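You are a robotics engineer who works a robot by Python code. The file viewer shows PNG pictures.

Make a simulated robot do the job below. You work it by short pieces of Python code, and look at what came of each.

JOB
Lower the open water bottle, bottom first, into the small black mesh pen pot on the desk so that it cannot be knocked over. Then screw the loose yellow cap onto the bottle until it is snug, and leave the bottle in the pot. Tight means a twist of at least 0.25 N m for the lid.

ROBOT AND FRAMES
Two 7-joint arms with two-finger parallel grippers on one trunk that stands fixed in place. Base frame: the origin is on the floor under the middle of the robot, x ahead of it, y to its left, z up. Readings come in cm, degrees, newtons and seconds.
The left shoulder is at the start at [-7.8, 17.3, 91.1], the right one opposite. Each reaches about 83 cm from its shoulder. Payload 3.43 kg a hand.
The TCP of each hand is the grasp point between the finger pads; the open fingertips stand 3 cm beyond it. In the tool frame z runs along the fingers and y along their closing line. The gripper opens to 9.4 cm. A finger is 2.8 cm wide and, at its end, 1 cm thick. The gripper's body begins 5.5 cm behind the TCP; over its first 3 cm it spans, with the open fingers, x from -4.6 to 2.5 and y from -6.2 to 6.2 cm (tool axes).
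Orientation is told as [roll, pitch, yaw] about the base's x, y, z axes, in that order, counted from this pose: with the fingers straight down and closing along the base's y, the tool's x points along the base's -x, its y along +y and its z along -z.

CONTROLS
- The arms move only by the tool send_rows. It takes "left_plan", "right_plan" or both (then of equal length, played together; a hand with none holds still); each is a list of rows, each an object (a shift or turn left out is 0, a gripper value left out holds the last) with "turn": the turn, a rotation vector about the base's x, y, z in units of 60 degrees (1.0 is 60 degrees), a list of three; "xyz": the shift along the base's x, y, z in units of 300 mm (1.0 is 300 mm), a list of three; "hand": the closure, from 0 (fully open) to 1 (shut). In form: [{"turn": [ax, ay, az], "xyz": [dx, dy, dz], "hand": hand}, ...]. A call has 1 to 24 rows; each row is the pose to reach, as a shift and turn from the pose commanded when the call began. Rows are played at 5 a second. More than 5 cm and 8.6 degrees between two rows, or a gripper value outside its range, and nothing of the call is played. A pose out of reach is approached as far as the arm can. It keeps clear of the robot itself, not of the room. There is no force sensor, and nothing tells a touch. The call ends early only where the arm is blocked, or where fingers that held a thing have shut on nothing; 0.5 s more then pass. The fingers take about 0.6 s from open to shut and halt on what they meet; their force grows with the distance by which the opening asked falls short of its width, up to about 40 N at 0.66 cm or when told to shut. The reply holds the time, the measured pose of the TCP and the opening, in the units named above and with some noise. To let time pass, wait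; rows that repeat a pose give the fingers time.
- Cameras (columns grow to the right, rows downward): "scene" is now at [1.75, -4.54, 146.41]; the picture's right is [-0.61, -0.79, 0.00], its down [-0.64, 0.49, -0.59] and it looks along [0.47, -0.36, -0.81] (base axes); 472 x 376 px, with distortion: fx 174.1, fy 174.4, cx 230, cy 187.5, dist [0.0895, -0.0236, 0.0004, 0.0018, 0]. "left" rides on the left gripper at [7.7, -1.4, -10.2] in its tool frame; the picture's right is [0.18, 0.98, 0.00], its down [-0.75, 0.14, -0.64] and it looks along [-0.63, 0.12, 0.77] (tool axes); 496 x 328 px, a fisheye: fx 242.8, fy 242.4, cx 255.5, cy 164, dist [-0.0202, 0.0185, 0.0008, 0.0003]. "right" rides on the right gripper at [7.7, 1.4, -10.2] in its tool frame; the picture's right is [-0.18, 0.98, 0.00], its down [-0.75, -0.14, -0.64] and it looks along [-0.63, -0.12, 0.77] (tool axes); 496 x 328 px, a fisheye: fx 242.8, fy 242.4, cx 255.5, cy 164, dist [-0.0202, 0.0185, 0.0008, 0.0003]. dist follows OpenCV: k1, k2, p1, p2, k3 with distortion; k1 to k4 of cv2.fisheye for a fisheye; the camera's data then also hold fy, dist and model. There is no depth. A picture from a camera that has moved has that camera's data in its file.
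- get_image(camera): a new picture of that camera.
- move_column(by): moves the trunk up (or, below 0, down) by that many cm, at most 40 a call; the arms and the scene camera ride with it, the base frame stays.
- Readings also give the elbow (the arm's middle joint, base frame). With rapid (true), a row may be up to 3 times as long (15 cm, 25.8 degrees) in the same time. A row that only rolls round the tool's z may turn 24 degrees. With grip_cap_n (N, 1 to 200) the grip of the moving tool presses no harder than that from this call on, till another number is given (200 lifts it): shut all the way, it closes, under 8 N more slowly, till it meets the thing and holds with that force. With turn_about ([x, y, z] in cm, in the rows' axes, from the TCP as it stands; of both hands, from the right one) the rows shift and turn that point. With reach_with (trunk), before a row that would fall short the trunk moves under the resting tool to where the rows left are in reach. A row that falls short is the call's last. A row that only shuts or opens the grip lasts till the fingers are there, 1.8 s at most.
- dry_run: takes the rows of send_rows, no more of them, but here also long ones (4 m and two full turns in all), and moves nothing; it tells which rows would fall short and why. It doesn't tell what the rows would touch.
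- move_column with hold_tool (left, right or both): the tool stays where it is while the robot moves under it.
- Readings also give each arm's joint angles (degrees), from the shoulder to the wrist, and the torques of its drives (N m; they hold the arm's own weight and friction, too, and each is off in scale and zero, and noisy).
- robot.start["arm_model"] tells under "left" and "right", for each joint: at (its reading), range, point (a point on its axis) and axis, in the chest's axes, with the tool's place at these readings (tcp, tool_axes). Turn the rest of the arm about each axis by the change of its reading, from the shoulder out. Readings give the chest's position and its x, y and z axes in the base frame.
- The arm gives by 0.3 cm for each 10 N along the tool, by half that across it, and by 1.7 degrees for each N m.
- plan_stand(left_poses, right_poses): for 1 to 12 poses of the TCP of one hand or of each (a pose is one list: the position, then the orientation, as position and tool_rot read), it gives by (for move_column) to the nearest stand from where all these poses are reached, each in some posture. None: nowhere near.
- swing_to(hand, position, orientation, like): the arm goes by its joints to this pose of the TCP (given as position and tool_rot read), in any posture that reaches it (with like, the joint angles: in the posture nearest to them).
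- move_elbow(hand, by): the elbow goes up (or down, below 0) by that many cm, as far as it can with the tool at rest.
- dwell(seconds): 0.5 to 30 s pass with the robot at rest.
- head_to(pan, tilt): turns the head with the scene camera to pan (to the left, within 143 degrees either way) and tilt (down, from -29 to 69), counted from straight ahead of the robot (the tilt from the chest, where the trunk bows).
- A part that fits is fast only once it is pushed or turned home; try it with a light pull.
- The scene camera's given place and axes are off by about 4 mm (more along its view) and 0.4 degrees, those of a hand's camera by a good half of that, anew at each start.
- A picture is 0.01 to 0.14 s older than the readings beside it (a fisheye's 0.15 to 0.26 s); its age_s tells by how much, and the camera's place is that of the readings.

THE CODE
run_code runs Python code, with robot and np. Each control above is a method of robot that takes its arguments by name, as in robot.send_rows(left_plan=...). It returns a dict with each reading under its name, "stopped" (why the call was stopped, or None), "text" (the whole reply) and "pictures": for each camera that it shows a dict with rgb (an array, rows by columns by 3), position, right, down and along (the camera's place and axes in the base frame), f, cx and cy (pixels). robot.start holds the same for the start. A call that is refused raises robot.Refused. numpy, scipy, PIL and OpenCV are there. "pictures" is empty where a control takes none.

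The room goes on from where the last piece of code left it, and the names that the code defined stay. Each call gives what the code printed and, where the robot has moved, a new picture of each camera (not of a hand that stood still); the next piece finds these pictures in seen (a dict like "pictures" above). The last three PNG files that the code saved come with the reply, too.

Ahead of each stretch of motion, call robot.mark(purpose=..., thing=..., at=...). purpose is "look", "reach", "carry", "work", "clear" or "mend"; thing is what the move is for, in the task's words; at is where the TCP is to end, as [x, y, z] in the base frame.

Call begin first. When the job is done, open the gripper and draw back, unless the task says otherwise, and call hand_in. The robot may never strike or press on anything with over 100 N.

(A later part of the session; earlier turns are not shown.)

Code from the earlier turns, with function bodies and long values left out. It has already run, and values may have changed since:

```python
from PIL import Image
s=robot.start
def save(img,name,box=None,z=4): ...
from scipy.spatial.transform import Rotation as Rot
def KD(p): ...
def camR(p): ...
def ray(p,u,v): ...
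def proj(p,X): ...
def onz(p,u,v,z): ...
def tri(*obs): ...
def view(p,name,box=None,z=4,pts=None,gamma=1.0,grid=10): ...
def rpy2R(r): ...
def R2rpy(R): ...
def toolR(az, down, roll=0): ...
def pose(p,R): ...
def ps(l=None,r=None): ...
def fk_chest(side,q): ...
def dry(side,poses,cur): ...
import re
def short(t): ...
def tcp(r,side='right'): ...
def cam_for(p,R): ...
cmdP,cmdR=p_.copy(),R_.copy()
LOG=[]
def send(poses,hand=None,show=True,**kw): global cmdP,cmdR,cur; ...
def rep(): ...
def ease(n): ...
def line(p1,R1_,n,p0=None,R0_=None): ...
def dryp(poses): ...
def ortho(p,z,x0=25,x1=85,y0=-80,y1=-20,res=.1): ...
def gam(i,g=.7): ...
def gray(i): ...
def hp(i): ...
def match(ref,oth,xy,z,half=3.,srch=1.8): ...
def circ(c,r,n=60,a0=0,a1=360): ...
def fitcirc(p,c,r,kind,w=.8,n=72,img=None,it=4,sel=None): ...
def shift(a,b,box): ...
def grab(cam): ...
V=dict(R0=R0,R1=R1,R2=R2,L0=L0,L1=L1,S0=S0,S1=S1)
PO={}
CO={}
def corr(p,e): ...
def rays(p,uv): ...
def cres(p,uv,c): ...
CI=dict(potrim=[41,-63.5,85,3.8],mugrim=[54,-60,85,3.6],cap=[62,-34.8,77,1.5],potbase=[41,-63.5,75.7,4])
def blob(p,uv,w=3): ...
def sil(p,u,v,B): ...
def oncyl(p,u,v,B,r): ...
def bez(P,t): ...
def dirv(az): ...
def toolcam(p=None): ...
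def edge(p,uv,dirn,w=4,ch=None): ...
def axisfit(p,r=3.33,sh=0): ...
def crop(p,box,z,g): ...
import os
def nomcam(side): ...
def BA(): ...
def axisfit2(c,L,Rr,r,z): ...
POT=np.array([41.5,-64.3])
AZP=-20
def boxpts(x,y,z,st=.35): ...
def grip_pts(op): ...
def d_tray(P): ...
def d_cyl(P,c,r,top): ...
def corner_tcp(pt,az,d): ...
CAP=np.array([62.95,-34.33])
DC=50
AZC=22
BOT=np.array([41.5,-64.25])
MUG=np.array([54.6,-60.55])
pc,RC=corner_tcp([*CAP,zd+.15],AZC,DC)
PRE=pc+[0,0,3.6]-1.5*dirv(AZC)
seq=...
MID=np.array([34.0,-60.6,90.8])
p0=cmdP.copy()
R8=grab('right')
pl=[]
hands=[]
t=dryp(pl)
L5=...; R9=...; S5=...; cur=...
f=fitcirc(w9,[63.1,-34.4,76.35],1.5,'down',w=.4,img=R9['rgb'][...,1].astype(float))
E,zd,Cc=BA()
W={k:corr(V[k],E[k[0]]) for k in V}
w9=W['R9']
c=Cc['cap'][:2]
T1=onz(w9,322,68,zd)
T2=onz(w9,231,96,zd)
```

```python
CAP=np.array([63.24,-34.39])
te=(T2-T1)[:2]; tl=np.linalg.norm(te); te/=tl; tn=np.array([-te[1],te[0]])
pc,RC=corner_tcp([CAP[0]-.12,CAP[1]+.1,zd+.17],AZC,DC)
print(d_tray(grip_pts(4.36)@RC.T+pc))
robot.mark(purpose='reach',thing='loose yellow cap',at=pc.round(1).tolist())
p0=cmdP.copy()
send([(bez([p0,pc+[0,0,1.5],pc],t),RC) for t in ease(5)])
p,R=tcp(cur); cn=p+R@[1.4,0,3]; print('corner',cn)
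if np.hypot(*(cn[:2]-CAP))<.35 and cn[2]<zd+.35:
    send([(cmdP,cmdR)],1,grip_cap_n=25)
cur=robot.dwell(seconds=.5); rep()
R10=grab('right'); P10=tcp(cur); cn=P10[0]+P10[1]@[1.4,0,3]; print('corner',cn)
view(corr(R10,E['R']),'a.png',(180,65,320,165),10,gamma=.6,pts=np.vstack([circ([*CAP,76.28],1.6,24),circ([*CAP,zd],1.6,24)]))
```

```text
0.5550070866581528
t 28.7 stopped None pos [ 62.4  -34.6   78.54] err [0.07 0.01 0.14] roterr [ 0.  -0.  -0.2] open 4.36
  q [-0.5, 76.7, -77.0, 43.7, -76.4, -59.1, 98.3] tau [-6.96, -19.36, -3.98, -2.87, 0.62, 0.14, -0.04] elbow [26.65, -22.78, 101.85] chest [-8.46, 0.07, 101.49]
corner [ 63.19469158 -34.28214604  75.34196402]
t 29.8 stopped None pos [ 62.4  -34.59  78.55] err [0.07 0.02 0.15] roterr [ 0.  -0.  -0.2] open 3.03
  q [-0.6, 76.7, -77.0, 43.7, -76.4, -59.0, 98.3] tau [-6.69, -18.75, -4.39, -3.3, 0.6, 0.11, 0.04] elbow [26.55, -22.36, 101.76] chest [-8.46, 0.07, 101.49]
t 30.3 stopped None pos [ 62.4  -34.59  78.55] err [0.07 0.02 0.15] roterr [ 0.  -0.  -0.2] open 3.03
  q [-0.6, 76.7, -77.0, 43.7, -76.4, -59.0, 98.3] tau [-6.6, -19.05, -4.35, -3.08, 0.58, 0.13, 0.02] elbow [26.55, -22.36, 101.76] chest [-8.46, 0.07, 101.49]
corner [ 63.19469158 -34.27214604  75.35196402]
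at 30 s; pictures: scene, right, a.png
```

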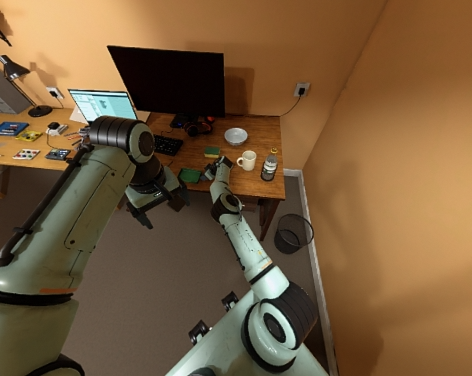

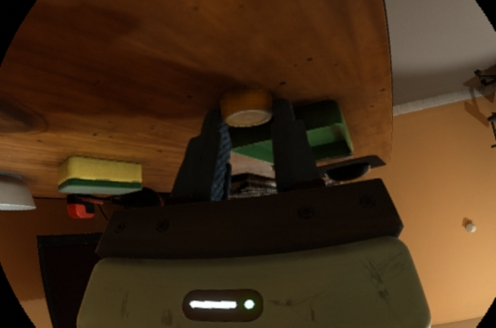

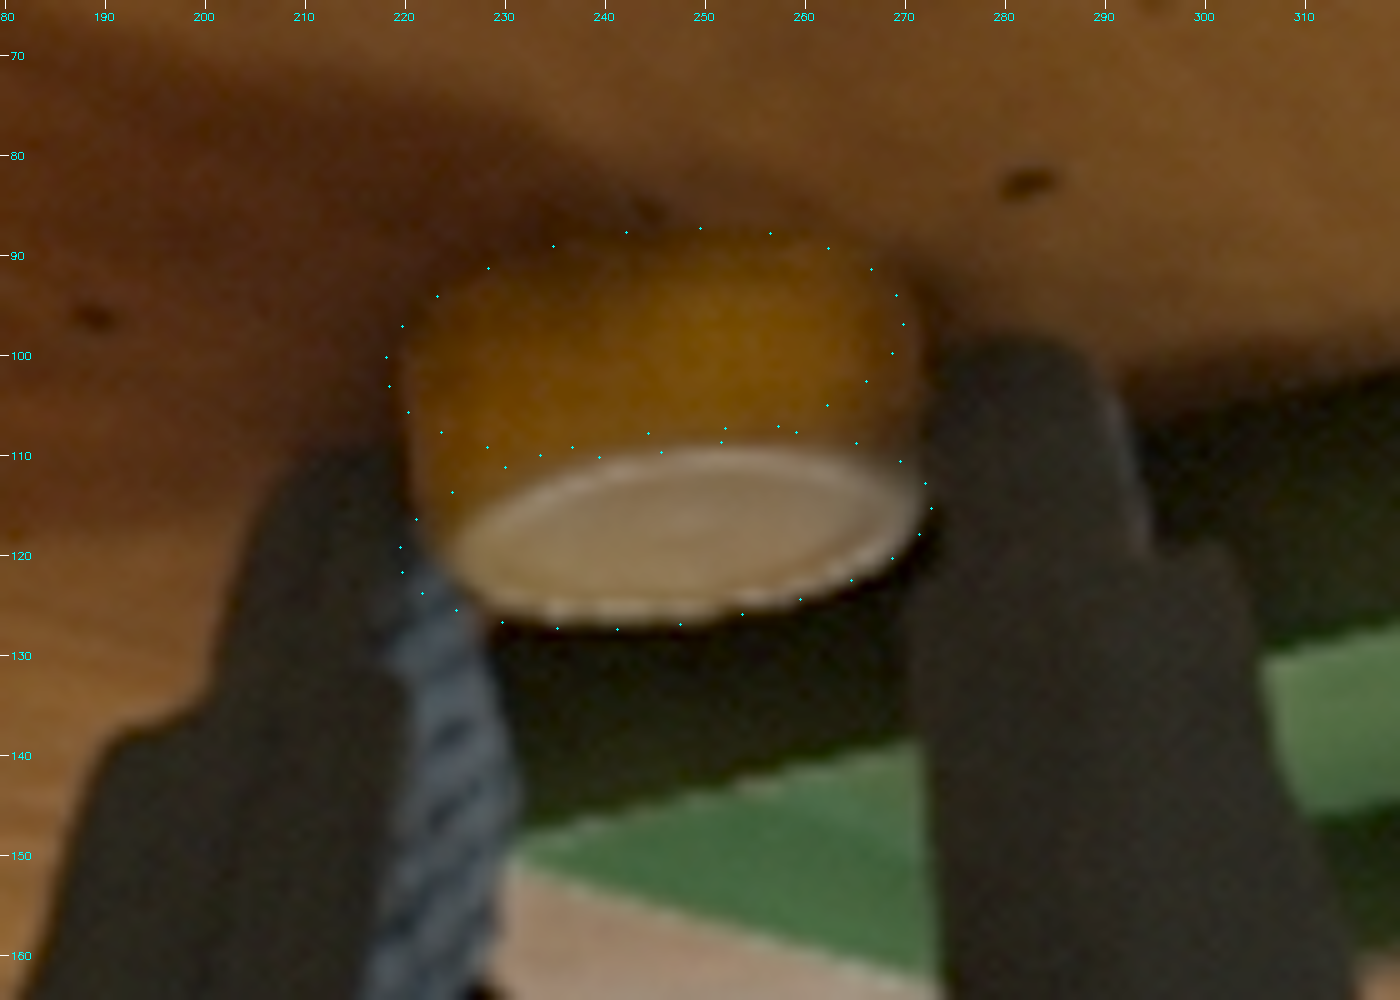

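```python
CB=P10[1].T@(np.array([63.24,-34.3,zd])-P10[0]); CB[1]=0; print(CB)
def cap_tcp(pt,az,d=None,cb=None): R=toolR(az,DC if d is None else d); return np.array(pt,float)-R@(CB if cb is None else cb),R
AZ0=8
ph,RH=cap_tcp([*BOT,97.9],AZ0)
robot.mark(purpose='carry',thing='yellow cap',at=(ph-[0,0,1.8]).round(1).tolist())
p0=cmdP.copy()
pl=[(bez([p0,p0+[-.5,0,13],[54,-44,105],ph+[1,2,3],ph],t),toolR(AZC+(AZ0-AZC)*t,DC)) for t in ease(17)]
print(max(np.linalg.norm(a[0]-b[0]) for a,b in zip(pl,pl[1:])),min(d_cyl(grip_pts(3)@R.T+p,BOT,3.25,96.7) for p,R in pl),min(d_cyl(grip_pts(3)@R.T+p,MUG,7,84.7) for p,R in pl))
t=dryp(pl); print(t)
if 'every' in t:
    send(pl); cur=robot.dwell(seconds=.5); rep()
    R11=grab('right'); P11=tcp(cur); cb=P11[0]+P11[1]@CB; print('cap base',cb)
    S6=grab('scene'); L6=grab('left')
    pts=np.vstack([circ(cb,1.6,24),circ(cb+[0,0,1.25],1.5,24),circ([*BOT,95.3],1.7,24),circ([*BOT,96.6],1.3,24)])
    view(corr(R11,E['R']),'a.png',(185,25,305,140),10,gamma=.6,pts=pts)
    view(corr(R11,E['R']),'b.png',(185,25,305,140),10,gamma=.6)
```

```text
[1.58149614 0.         3.2656527 ]
5.117168329230833 1.5201652430809673 9.796769779051294
every row is in reach
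Traceback (most recent call last):
  File "code36", line 12, in <module>
    send(pl); cur=robot.dwell(seconds=.5); rep()
    ~~~~^^^^
  File "code9", line 18, in send
    cur=robot.send_rows(right_plan=rows,**kw)
Refused: row 8 steps farther than a row can; nothing moved
at 30 s; pictures: scene
```

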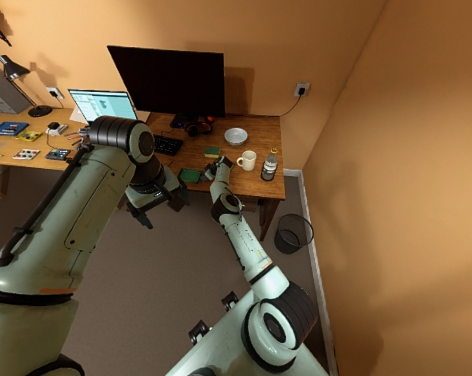

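```python
pl=[(bez([p0,p0+[-.5,0,13],[54,-44,105],ph+[1,2,3],ph],t),toolR(AZC+(AZ0-AZC)*t,DC)) for t in ease(18)]
send(pl); cur=robot.dwell(seconds=.5); rep()
R11=grab('right'); P11=tcp(cur); cb=P11[0]+P11[1]@CB; print('cap base',cb)
S6=grab('scene'); L6=grab('left')
pts=np.vstack([circ(cb,1.6,24),circ(cb+[0,0,1.25],1.5,24),circ([*BOT,95.3],1.7,24),circ([*BOT,96.6],1.3,24)])
view(corr(R11,E['R']),'a.png',(185,25,305,140),10,gamma=.6,pts=pts)
view(corr(R11,E['R']),'b.png',(185,25,305,140),10,gamma=.6)
```

```text
t 34.4 stopped None pos [ 40.64 -64.31 101.66] err [0.02 0.06 0.24] roterr [0.05 0.21 0.16] open 3.03
  q [31.6, 48.8, -79.0, 34.5, -83.6, -88.3, 101.8] tau [-2.37, -18.55, -2.9, -3.21, 0.72, 0.26, 0.1] elbow [15.55, -39.31, 112.06] chest [-8.51, -0.01, 101.52]
t 34.9 stopped None pos [ 40.63 -64.31 101.66] err [0.01 0.06 0.24] roterr [0.05 0.21 0.06] open 3.03
  q [31.6, 48.8, -79.0, 34.6, -83.6, -88.2, 101.8] tau [-2.7, -19.17, -3.06, -2.85, 0.64, 0.19, 0.02] elbow [15.55, -39.31, 112.06] chest [-8.51, -0.0, 101.52]
cap base [ 41.49602342 -64.1825327   98.13872564]
at 35 s; pictures: scene, right, a.png, b.png
```

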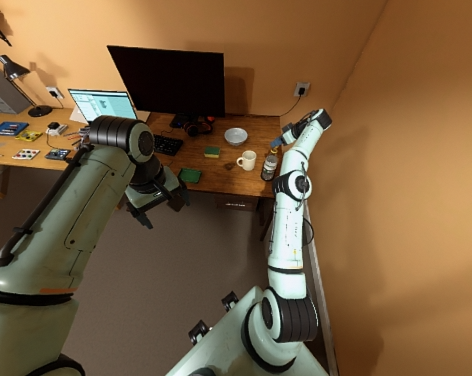

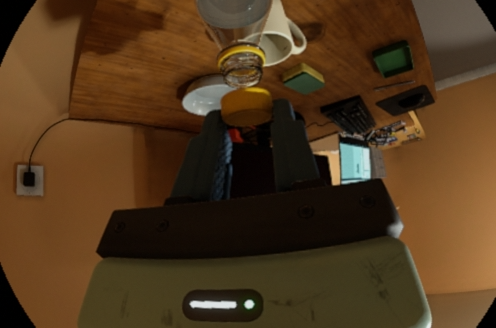

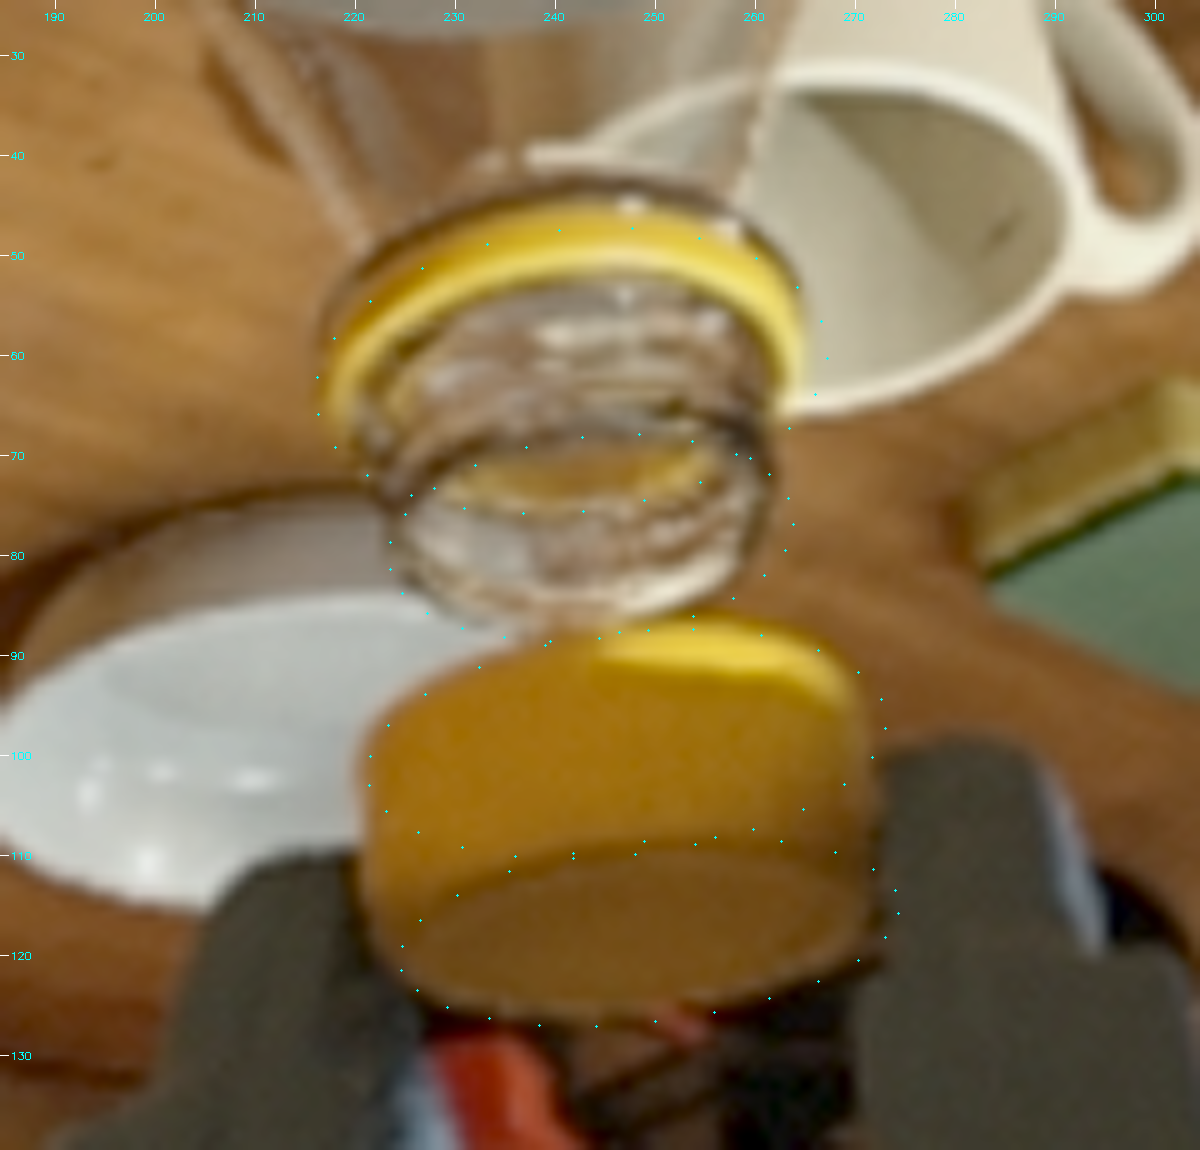

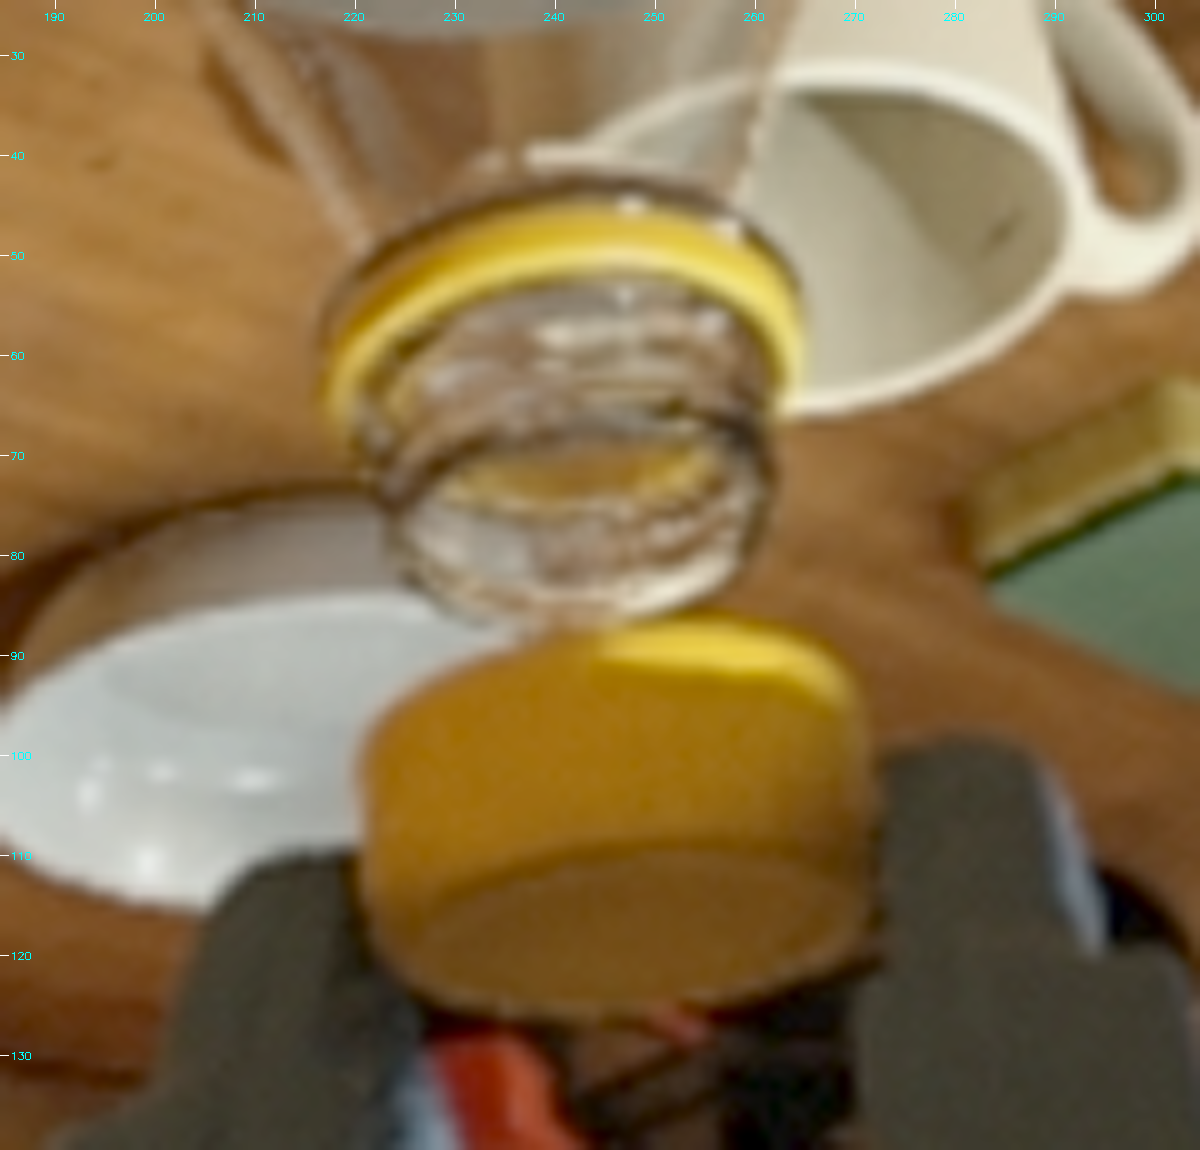

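```python
w=corr(R11,E['R'])
print('cap',[sil(w,*uv,cb[:2]) for uv in[(220.4,103),(271.2,98)]],'ring',[sil(w,*uv,BOT) for uv in[(216.8,65),(265,59.5)]],'neck',[sil(w,*uv,BOT) for uv in[(222.4,77),(262.2,73)]])
f=fitcirc(w,[*BOT,96.55],1.27,'dark',w=.2,it=1); print(f[0],f[1],f[3])
print(oncyl(w,240,50,BOT,1.58),oncyl(w,245,87.2,cb[:2],1.6))
def armkin(r):
    Cm=np.array(r['chest axes']).T; c0=np.array(r['chest position'])
    p,R,pts,axs=fk_chest('right',r['right_joint angles']); return Cm@p+c0,Cm@R,pts@Cm.T+c0,axs@Cm.T
def gravY(r):
    p,R,pts,axs=armkin(r); g=np.array([0,0,1.]); cols=[]
    def add(v,n): 
        c=axs@np.cross(v,g); c[n:]=0; cols.append(c)
    add(axs[2],2); add(np.cross(axs[2],axs[3]),3); add(axs[4],4); add(np.cross(axs[3],axs[4]),4); add(R[:,2],7); add(R[:,0],7)
    return np.c_[np.array(cols).T,np.eye(7)]
SIG=np.array([.35,.45,.25,.25,.07,.07,.04])
FREE=[s]+[l[2] for i,l in enumerate(LOG) if l[2]['right_opening']>9 or l[2]['right_opening']<5]+[cur]
def fitgrav():
    Y=np.vstack([gravY(r)/SIG[:,None] for r in FREE]); y=np.concatenate([np.array(r['right_joint torques'])/SIG for r in FREE])
    th=np.linalg.lstsq(Y,y,rcond=None)[0]; print(len(FREE),th.round(2),((Y@th-y).reshape(-1,7)*SIG).std(0).round(2)); return th
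TH=fitgrav()
def wrench(rs,pt=None):
    # what the hand exerts on the cap: force (N) and moment about the cap (N m)
    if isinstance(rs,dict): rs=[rs]
    r=rs[-1]; p,R,pts,axs=armkin(r); c=p+R@(CB if pt is None else pt)+[0,0,.7]
    tau=np.mean([np.array(q['right_joint torques'])-gravY(q)@TH for q in rs],0)
    J=np.c_[np.cross(axs,(c-pts)/100),axs]
    sg=np.hypot(SIG/np.sqrt(min(len(rs),3)),.06*abs(tau))
    A=np.vstack([J/sg[:,None],np.diag([.1,.1,0,1/.1,1/.1,0])]); x=np.linalg.lstsq(A,np.r_[tau/sg,np.zeros(6)],rcond=None)[0]
    return x.round(2),tau.round(2)
print(wrench(cur))
for l in LOG[3:9]: print(l[2]['clock'],wrench(l[2],np.zeros(3)))
```

```text
cap [(np.float64(-1.66), np.float64(98.2)), (np.float64(1.47), np.float64(98.26))] ring [(np.float64(-1.65), np.float64(95.35)), (np.float64(1.55), np.float64(95.36))] neck [(np.float64(-1.34), np.float64(96.32)), (np.float64(1.23), np.float64(96.36))]
[ 41.49 -64.26  96.55] 1.27 0.062
[ 39.92 -64.29  95.4 ] [ 39.9  -64.26  98.09]
10 [14.96 -1.72  6.51 -1.3   1.24 -0.03 -0.07  0.82 -0.05  0.53 -0.09  0.02
  0.04] [0.27 0.38 0.18 0.26 0.05 0.06 0.04]
(array([-0.18, -0.04,  0.07, -0.02,  0.02,  0.01]), array([-0.02, -0.26,  0.05, -0.  , -0.08,  0.01, -0.02]))
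12.4 (array([ 6.52, -3.56, -1.23, -0.06,  0.01,  0.01]), array([ 1.08, -0.26, -0.13, -0.04,  0.03,  0.24, -0.08]))
16.8 (array([-0.35,  0.46,  3.91, -0.03, -0.01,  0.02]), array([-0.44, -1.9 , -0.81, -1.06,  0.6 , -0.48, -0.04]))
18.4 (array([-1.08,  0.79,  3.69,  0.01, -0.04,  0.14]), array([-0.19, -1.97, -0.6 , -0.85,  0.49, -0.6 , -0.01]))
20.5 (array([ 0.92, -0.85,  3.4 , -0.02, -0.01,  0.13]), array([-0.47, -2.01, -0.68, -1.25,  0.54, -0.48, -0.04]))
21.6 (array([ 1.05, -2.03, -0.57,  0.03, -0.04,  0.32]), array([ 0.28,  0.25,  0.  , -0.4 , -0.03,  0.  ,  0.  ]))
23.5 (array([-0.02, -0.47,  0.34,  0.06,  0.08,  0.08]), array([-0.16, -0.7 , -0.32, -0.21, -0.07,  0.05,  0.02]))
at 35 s; pictures: none, as the robot has not moved
```

```python
robot.mark(purpose='carry',thing='yellow cap onto the bottle',at=cap_tcp([*BOT,95.9],AZ0)[0].round(1).tolist())
AX=np.array([41.49,-64.27])
def st(rs=None):
    p,R=tcp(cur); x,tau=wrench(cur if rs is None else rs)
    print('t',cur['clock'],cur['stopped'],'cap',(p+R@CB).round(2),'cmd',(cmdP+cmdR@CB).round(2),'az',R2rpy(R).round(1),'open',cur['right_opening'],'F',x[:3],'M',x[3:],'t7',tau[6],'q',cur['right_joint angles'][3:]); return x
z=96.05
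send(line(*cap_tcp([*AX,z],AZ0),5),show=False); x=st()
while x[2]>-2.5 and z>95.3:
    z-=.25; send(line(*cap_tcp([*AX,z],AZ0),1),show=False); x=st()
cur=robot.dwell(seconds=.5); st()
R12=grab('right'); view(R12,'a.png',(185,25,305,140),9,gamma=.6)
```

```text
t 36.2 None cap [ 41.46 -64.24  96.11] cmd [ 41.49 -64.27  96.05] az [  0.1 -39.8   8. ] open 3.03 F [ 0.37 -0.29 -0.87] M [-0.04  0.04  0.  ] t7 -0.03 q [39.1, -83.8, -86.9, 98.4]
t 36.9 None cap [ 41.37 -64.24  95.98] cmd [ 41.49 -64.27  95.8 ] az [ -0.  -39.8   8.1] open 3.03 F [ 0.27  0.   -1.32] M [-0.02  0.03 -0.02] t7 0.01 q [39.6, -83.8, -86.7, 98.1]
t 37.3 None cap [ 41.32 -64.2   95.97] cmd [ 41.49 -64.27  95.55] az [  0.1 -39.9   8.2] open 3.03 F [ 0.56 -0.09 -5.38] M [-0.01 -0.01  0.01] t7 -0.02 q [40.1, -83.7, -86.6, 97.7]
t 37.8 None cap [ 41.34 -64.21  95.97] cmd [ 41.49 -64.27  95.55] az [  0.  -40.1   8. ] open 3.03 F [ 0.34 -0.08 -5.61] M [ 0.02 -0.01  0.02] t7 0.0 q [40.1, -83.7, -86.6, 97.7]
at 38 s; pictures: scene, right, a.png
```

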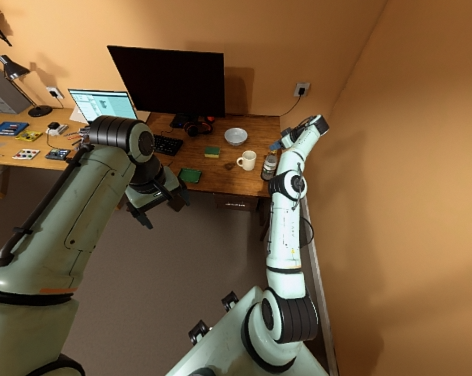

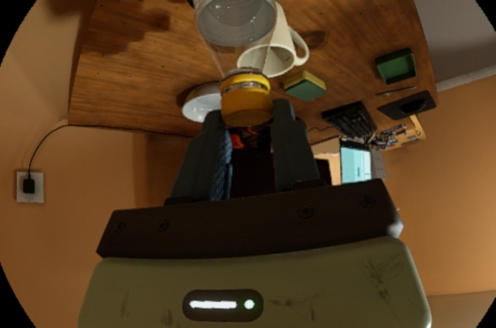

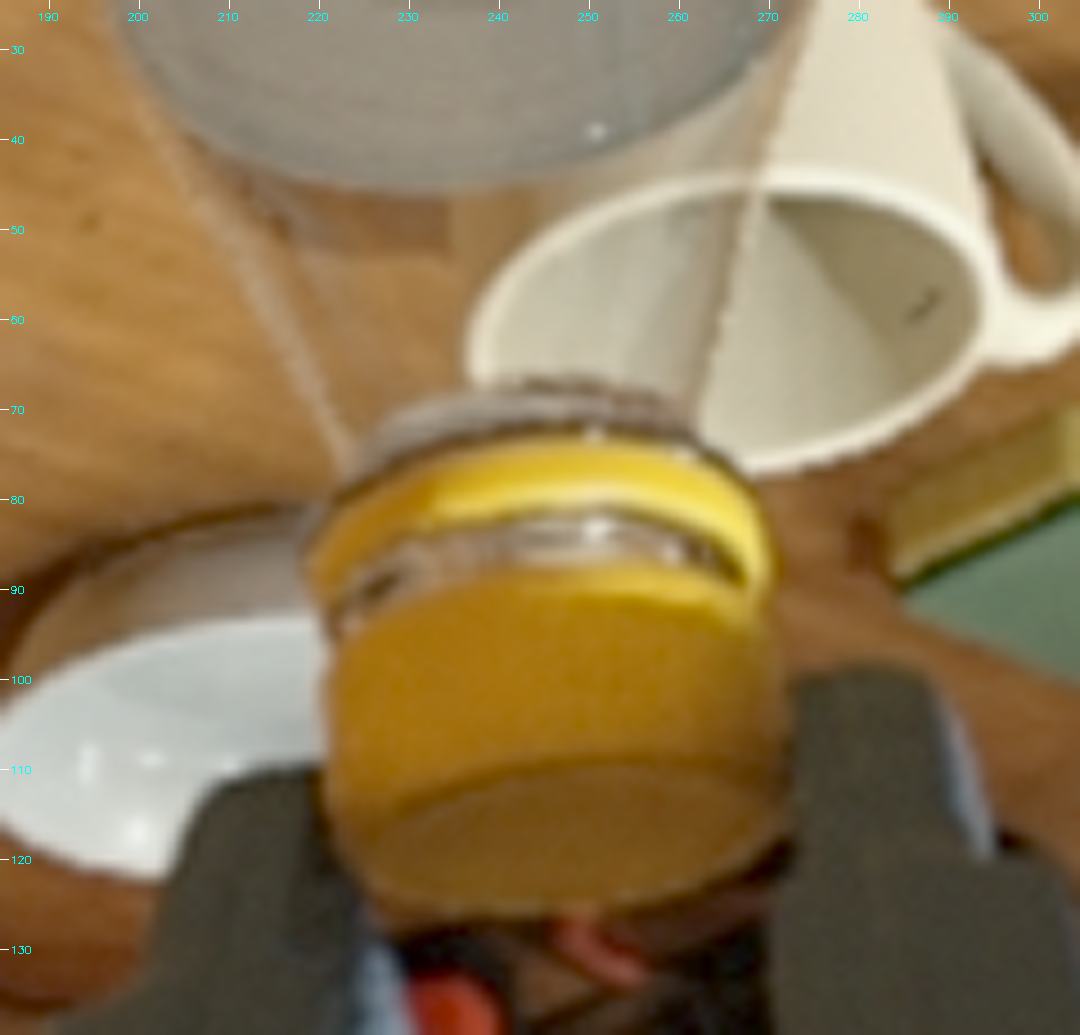

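```python
def trap(total,mx=8.3):
    n=3
    while True:
        w=np.minimum(1,np.minimum(np.arange(1,n+1),np.arange(n,0,-1))/2.); 
        if abs(total)/w.sum()<=mx: return np.cumsum(w)/w.sum()
        n+=1
def arc(a0,a1,z0,z1,mx=8.3,**kw): return [cap_tcp([*AX,z0+(z1-z0)*t],a0+(a1-a0)*t,**kw) for t in trap(a1-a0,mx)]
print([(a,short(dryp([cap_tcp([*AX,95.6],a)]))) for a in(10,13,16,19)])
print([(a,short(dryp(arc(8,a,95.55,95.45)))) for a in(-98,-102,-105,-108)])
pl=arc(AZ0,-99,95.55,95.45)
robot.mark(purpose='work',thing='screw the yellow cap onto the bottle',at=pl[-1][0].round(1).tolist())
if 'every' in dryp(pl):
    send(pl,show=False); st(); rep()
def look():
    r=grab('right');l=grab('left');sc=grab('scene')
    a=crop(r,(185,25,305,140),6,.6); b=crop(sc,(250,140,290,186),15,.7); c=crop(l,(0,45,60,114),10,.7); os.remove('_t.png')
    Image.fromarray(np.hstack([a,b,c])).save('a.png'); return r,sc,l
K1=look()
Image.fromarray(np.hstack([crop(S5,(250,140,290,186),15,.7),crop(L5,(0,45,60,114),10,.7)])).save('b.png'); os.remove('_t.png')
```

```text
[(10, 'OK'), (13, 'OK'), (16, 'OK'), (19, 'OK')]
[(-98, '0.2/-'), (-102, '0.1/-'), (-105, '0.1/-'), (-108, '0.2/-')]
at 38 s; pictures: scene, a.png, b.png
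```

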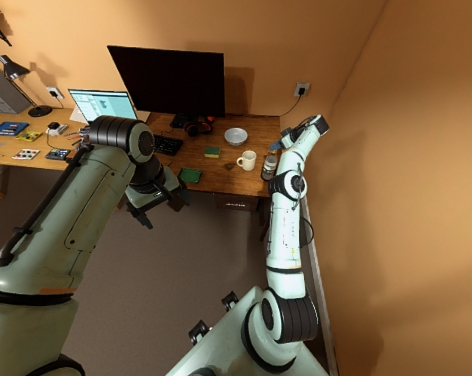

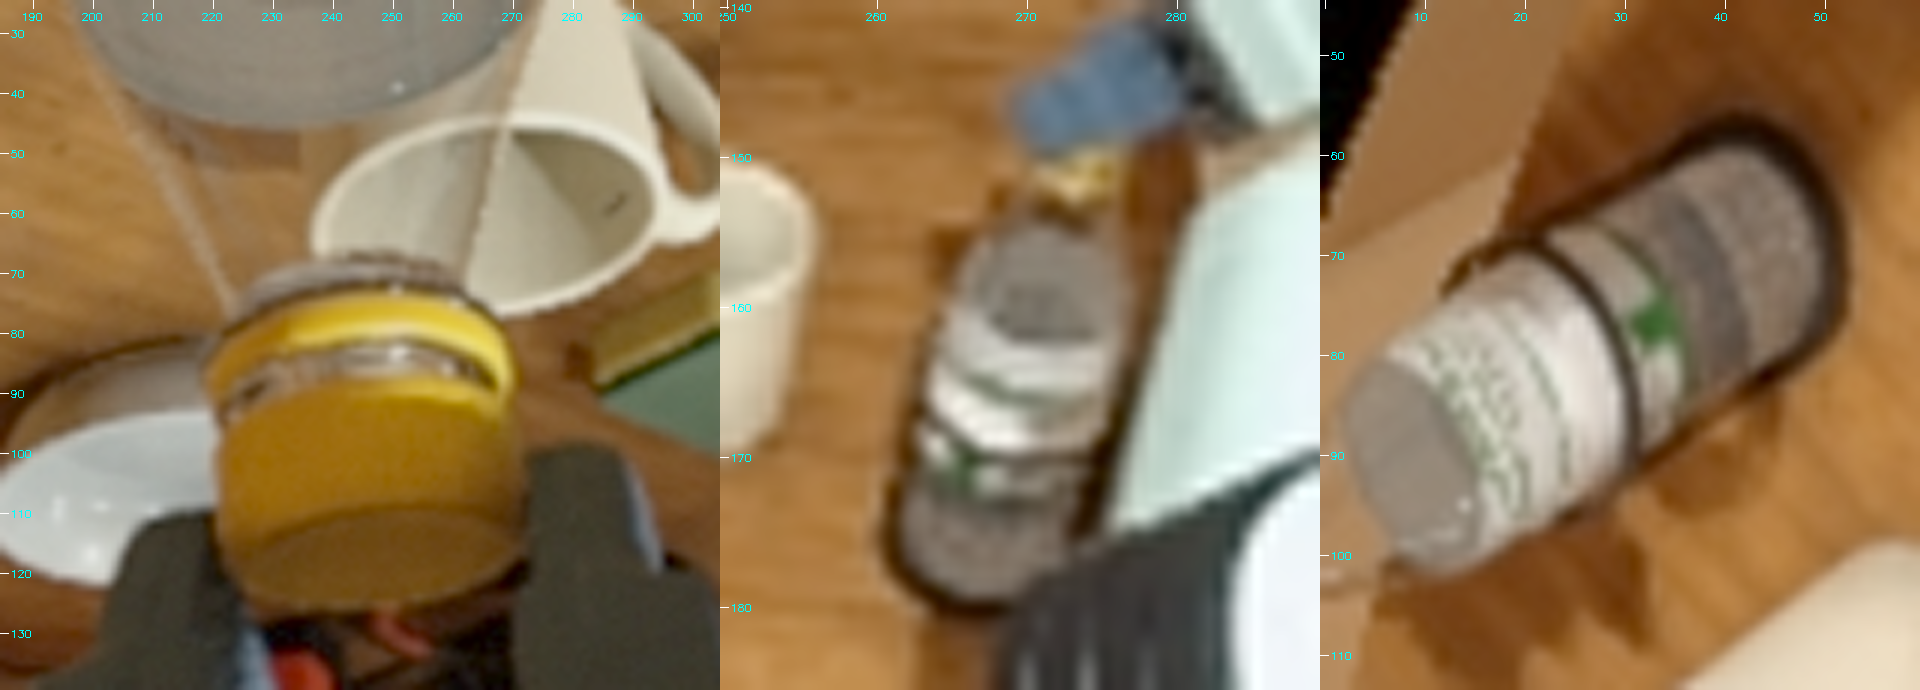

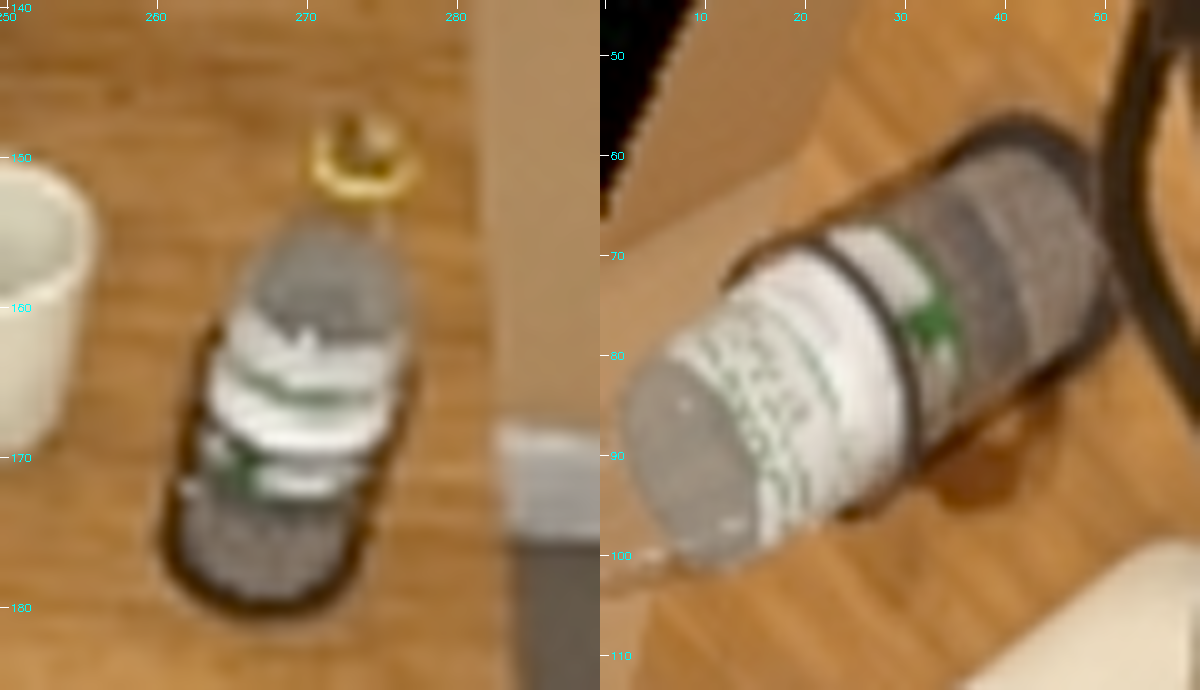

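```python
print([round(R2rpy(R)[2]) for p,R in pl]); print(dryp(pl))
for a in(-40,-60,-75,-85,-92): print(a,dryp(arc(8,a,95.55,95.45)))
print(dryp(arc(8,-99,95.55,95.45,mx=5)))
print(dryp(arc(8,-99,95.55,95.45,mx=20)))
```

```text
[4, -4, -13, -21, -29, -37, -46, -54, -62, -70, -78, -87, -95, -99]
right hand would fall short: row 11, 12, 13, 14 (row 11: joint 7 at its end (1 is at the shoulder); short by 0.2 cm and 10.0 degrees; another posture of the arm reaches the last pose; with reach_with the robot looks for a place from which the rows are in reach)
-40 every row is in reach
-60 every row is in reach
-75 right hand would fall short: row 11 (row 11: joint 7 at its end (1 is at the shoulder); short by 0.1 cm and 7.0 degrees; another posture of the arm reaches the last pose; with reach_with the robot looks for a place from which the rows are in reach)
-85 right hand would fall short: row 11, 12, 13 (row 11: joint 7 at its end (1 is at the shoulder); short by 0.1 cm and 5.0 degrees; another posture of the arm reaches the last pose; with reach_with the robot looks for a place from which the rows are in reach)
-92 right hand would fall short: row 11, 12, 13, 14 (row 11: joint 7 at its end (1 is at the shoulder); short by 0.1 cm and 4.0 degrees; another posture of the arm reaches the last pose; with reach_with the robot looks for a place from which the rows are in reach)
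right hand would fall short: row 17, 18, 19, 20, 21, 22, 23 (row 17: joint 7 at its end (1 is at the shoulder); short by 0.1 cm and 4.0 degrees; another posture of the arm reaches the last pose; with reach_with the robot looks for a place from which the rows are in reach)
right hand would fall short: row 5, 6, 7 (row 5: joint 7 at its end (1 is at the shoulder); short by 0.1 cm and 4.0 degrees; another posture of the arm reaches the last pose; with reach_with the robot looks for a place from which the rows are in reach)
at 38 s; pictures: scene
```

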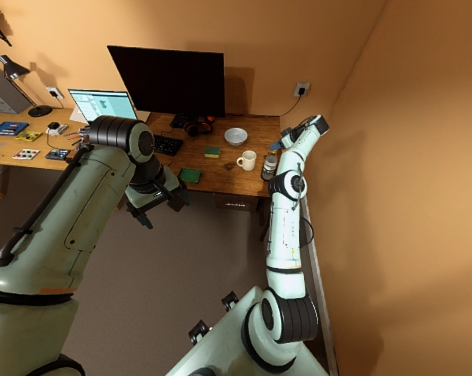

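```python
pl=arc(AZ0,-64,95.55,95.48)
robot.mark(purpose='work',thing='screw the yellow cap onto the bottle',at=pl[-1][0].round(1).tolist())
t=dryp(pl); print(t)
if 'every' in t:
    send(pl,show=False); st(); rep()
K2=look()
```

```text
every row is in reach
t 40.3 None cap [ 41.35 -64.34  95.93] cmd [ 41.49 -64.27  95.48] az [ -0.1 -40.4 -63.9] open 3.03 F [ 0.87 -1.05 -5.5 ] M [ 0.05  0.02 -0.04] t7 0.04 q [70.0, -99.8, -54.8, 165.7]
t 40.3 stopped None pos [ 40.95 -63.52  99.44] err [-0.15 -0.05  0.44] roterr [-0.39 -0.11  0.04] open 3.03
  q [-4.8, 62.7, -109.3, 70.0, -99.8, -54.8, 165.7] tau [-3.56, -13.12, -5.37, -1.59, 0.0, 0.2, 0.08] elbow [24.51, -23.77, 111.67] chest [-8.35, 0.06, 101.52]
at 40 s; pictures: scene, right, a.png
```

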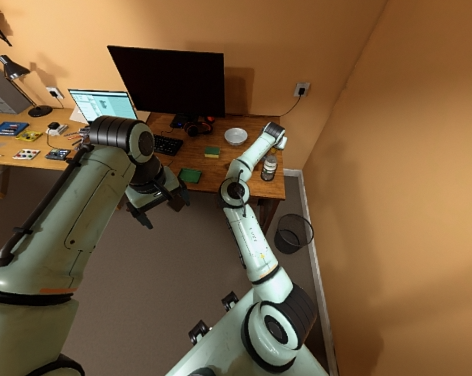

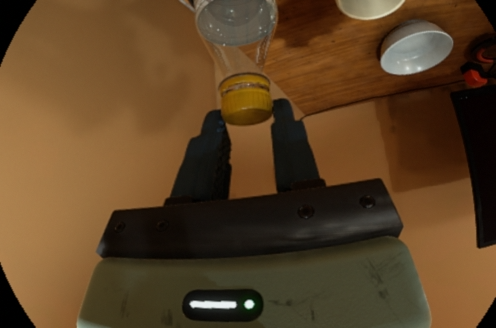

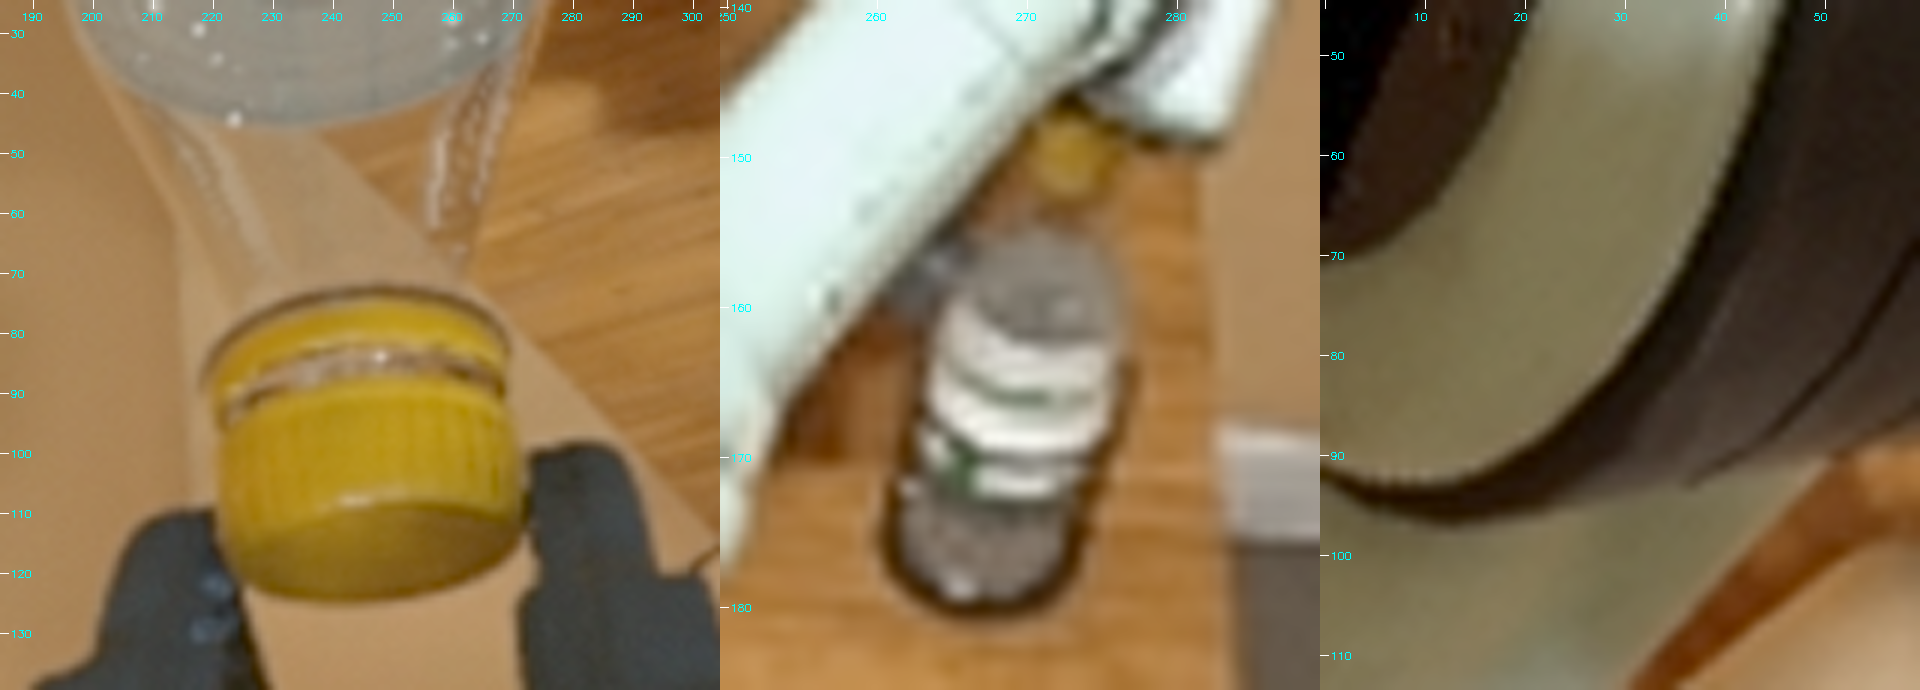

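```python
def first_fail(seq):
    t=dryp(seq)
    if 'every' in t: return 'OK'
    m=re.search(r'\(row (\d+): ([^;]+);',t)
    if not m: return t
    return (int(m.group(1)),round(R2rpy(seq[int(m.group(1))-1][1])[2]),m.group(2)[:22])
for d2 in(50,40,30,25,20,15,10):
    back=[cap_tcp([*AX,95.9],-64+82*t,50+(d2-50)*t) for t in np.linspace(0,1,6)[1:]]
    fw=[cap_tcp([*AX,95.5],a,d2) for a in np.arange(10,-126,-8)]
    print(d2,first_fail(back+fw))
for dip,azd in[(10,-60),(10,-45),(20,-50),(5,-30),(25,-60),(30,-55)]:
    back=[cap_tcp([*AX,95.9],-64+(azd+64)*t,50+(dip-50)*t) for t in(.33,.66,1)]+[cap_tcp([*AX,95.9],azd+(15-azd)*t**2,dip+(50-dip)*min(1,1.5*t)) for t in(.2,.4,.6,.8,1)]
    fw=[cap_tcp([*AX,95.5],a,50) for a in np.arange(5,-116,-10)]
    print(dip,azd,first_fail(back+fw))
```

```text
50 (17, -78, 'joint 7 at its end (1 ')
40 (17, -78, 'joint 7 at its end (1 ')
30 (22, -118, 'the arm is stretched')
25 (22, -118, 'the arm is stretched')
20 (22, -118, 'the arm is stretched')
15 (22, -118, 'the arm is stretched')
10 (22, -118, 'the arm is stretched')
10 -60 (17, -75, 'joint 7 at its end (1 ')
10 -45 (17, -75, 'joint 7 at its end (1 ')
20 -50 (17, -75, 'joint 7 at its end (1 ')
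5 -30 (17, -75, 'joint 7 at its end (1 ')
25 -60 (17, -75, 'joint 7 at its end (1 ')
30 -55 (17, -75, 'joint 7 at its end (1 ')
at 40 s; pictures: scene
```

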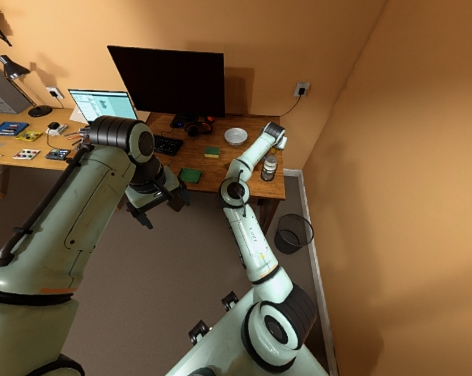

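```python
AZA,AZB=19,-65
azc=-64; capz=95.92; TURN=72
def back():
    global azc
    z0=(cmdP+cmdR@CB)[2]; z1=capz-.17
    pl=[cap_tcp([*AX,z1],azc)]*2+arc(azc,AZA,z1,z1,mx=8.5)
    robot.mark(purpose='work',thing='screw the yellow cap onto the bottle',at=pl[-1][0].round(1).tolist())
    t=dryp(pl); assert 'every' in t,t
    send(pl,[None]+[1-5/9.4]*(len(pl)-1),show=False); azc=AZA; st()
back(); K3=look()
```

```text
t 43.8 None cap [ 41.44 -64.13  95.86] cmd [ 41.49 -64.27  95.75] az [  0.3 -39.8  15.9] open 5.03 F [ 0.67 -0.46 -0.92] M [ 0.   -0.01  0.08] t7 -0.07 q [12.9, -79.5, -90.7, 105.0]
at 44 s; pictures: scene, right, a.png
```

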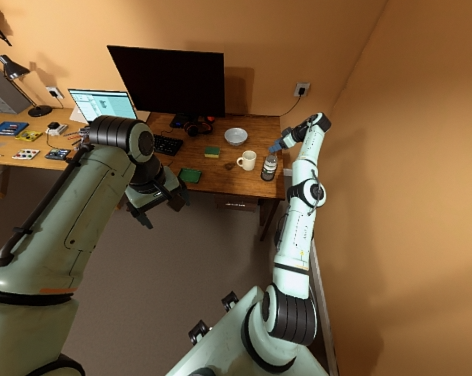

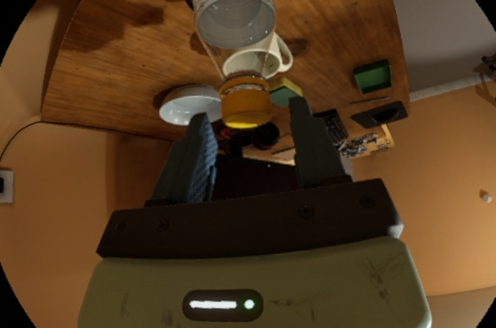

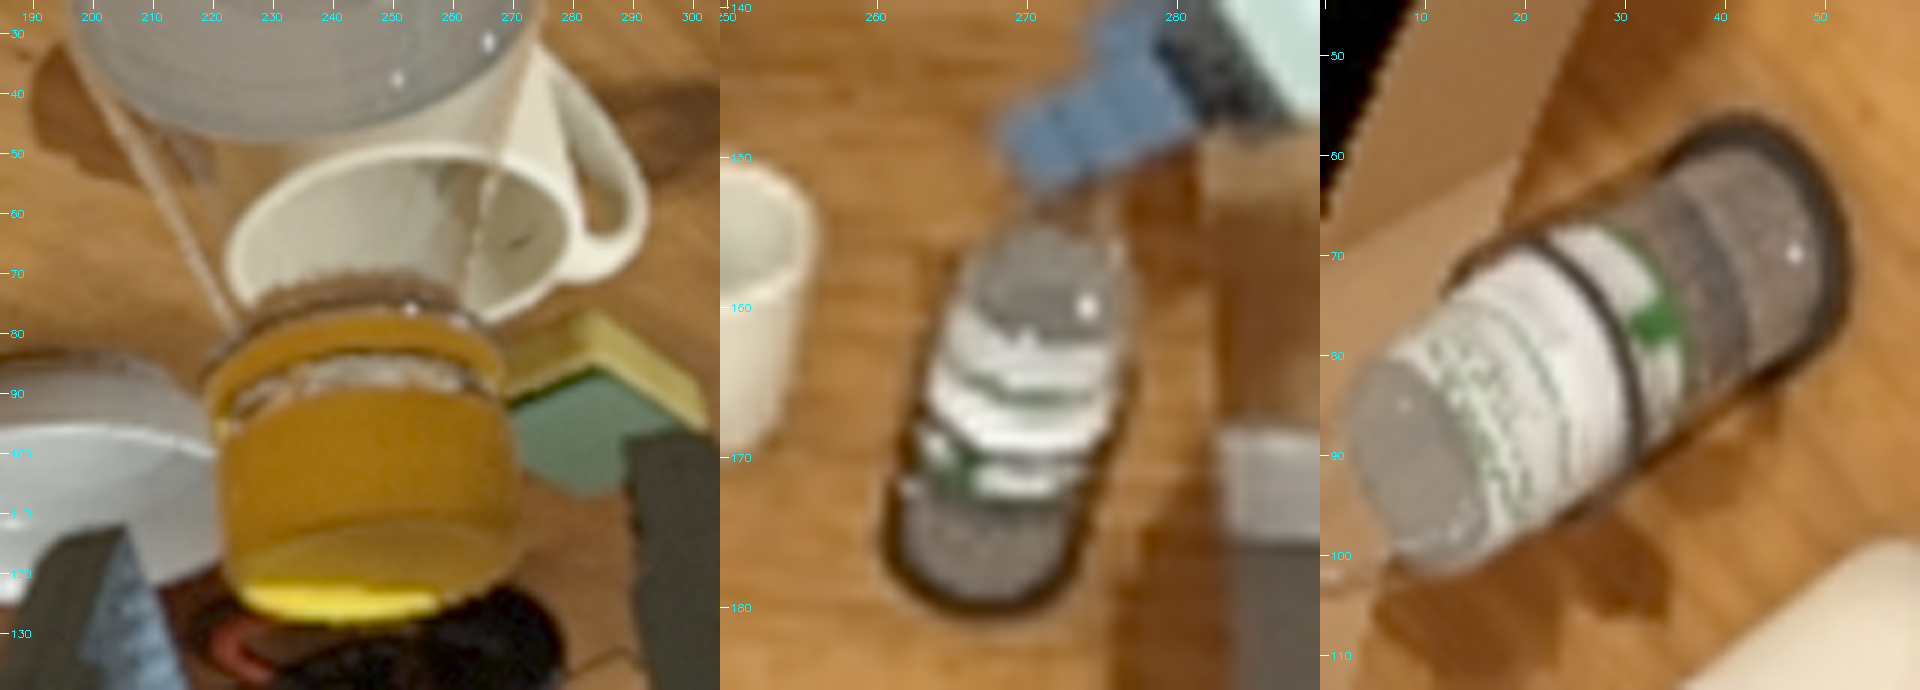

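```python
print(cur['text'][-400:])
def stroke(press=.4,a1=None,grip=25):
    global azc,TURN,capz
    a1=AZB if a1 is None else a1
    z0=(cmdP+cmdR@CB)[2]; dz=.28*(azc-a1)/360
    ts=trap(a1-azc,8.5)
    pl=[(cmdP,cmdR)]+[cap_tcp([*AX,z0-press*min(1,(i+1)/2)-dz*t],azc+(a1-azc)*t) for i,t in enumerate(ts)]
    robot.mark(purpose='work',thing='screw the yellow cap onto the bottle',at=pl[-1][0].round(1).tolist())
    a0=R2rpy(tcp(cur)[1])[2]
    t=dryp(pl); assert 'every' in t,t
    send(pl,1,show=False,grip_cap_n=grip); azc=a1; TURN+=a0-R2rpy(tcp(cur)[1])[2]; capz-=dz; print('turn',round(TURN)); return st()
stroke(a1=-63); rep(); K4=look()
```

```text
12.9, -79.5, -90.7, 105.0]
right_joint torques: [-2.31, -19.59, -1.09, -2.22, 0.67, 0.31, -0.03]
right_elbow: [11.72, -43.61, 108.37]
right joints allow a turn about the tool's z of: [70.0, -280.0]
trunk travel left (down, up): [-28.7, 4.8]
chest position: [-8.32, 0.03, 101.48]
chest axes: [[0.9906, -0.0001, -0.1371], [0.0001, 1.0, -0.0001], [0.1371, 0.0001, 0.9906]]
head pan, tilt: [-37.8, 53.7]
turn 153
t 47.4 None cap [ 41.37 -64.14  95.8 ] cmd [ 41.49 -64.27  95.29] az [  0.2 -40.4 -65.4] open 3.05 F [-0.44  0.9  -5.62] M [ 0.02 -0.03  0.1 ] t7 -0.06 q [69.7, -98.5, -56.3, 167.7]
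t 47.4 stopped None pos [ 40.98 -63.32  99.31] err [-0.11  0.16  0.51] roterr [-0.29 -0.31 -2.27] open 3.05
  q [-4.2, 64.5, -111.4, 69.7, -98.5, -56.3, 167.7] tau [-4.55, -13.13, -5.05, -0.68, -0.08, -0.14, -0.02] elbow [24.78, -23.3, 111.03] chest [-8.46, 0.07, 101.65]
at 47 s; pictures: scene, right, a.png
```

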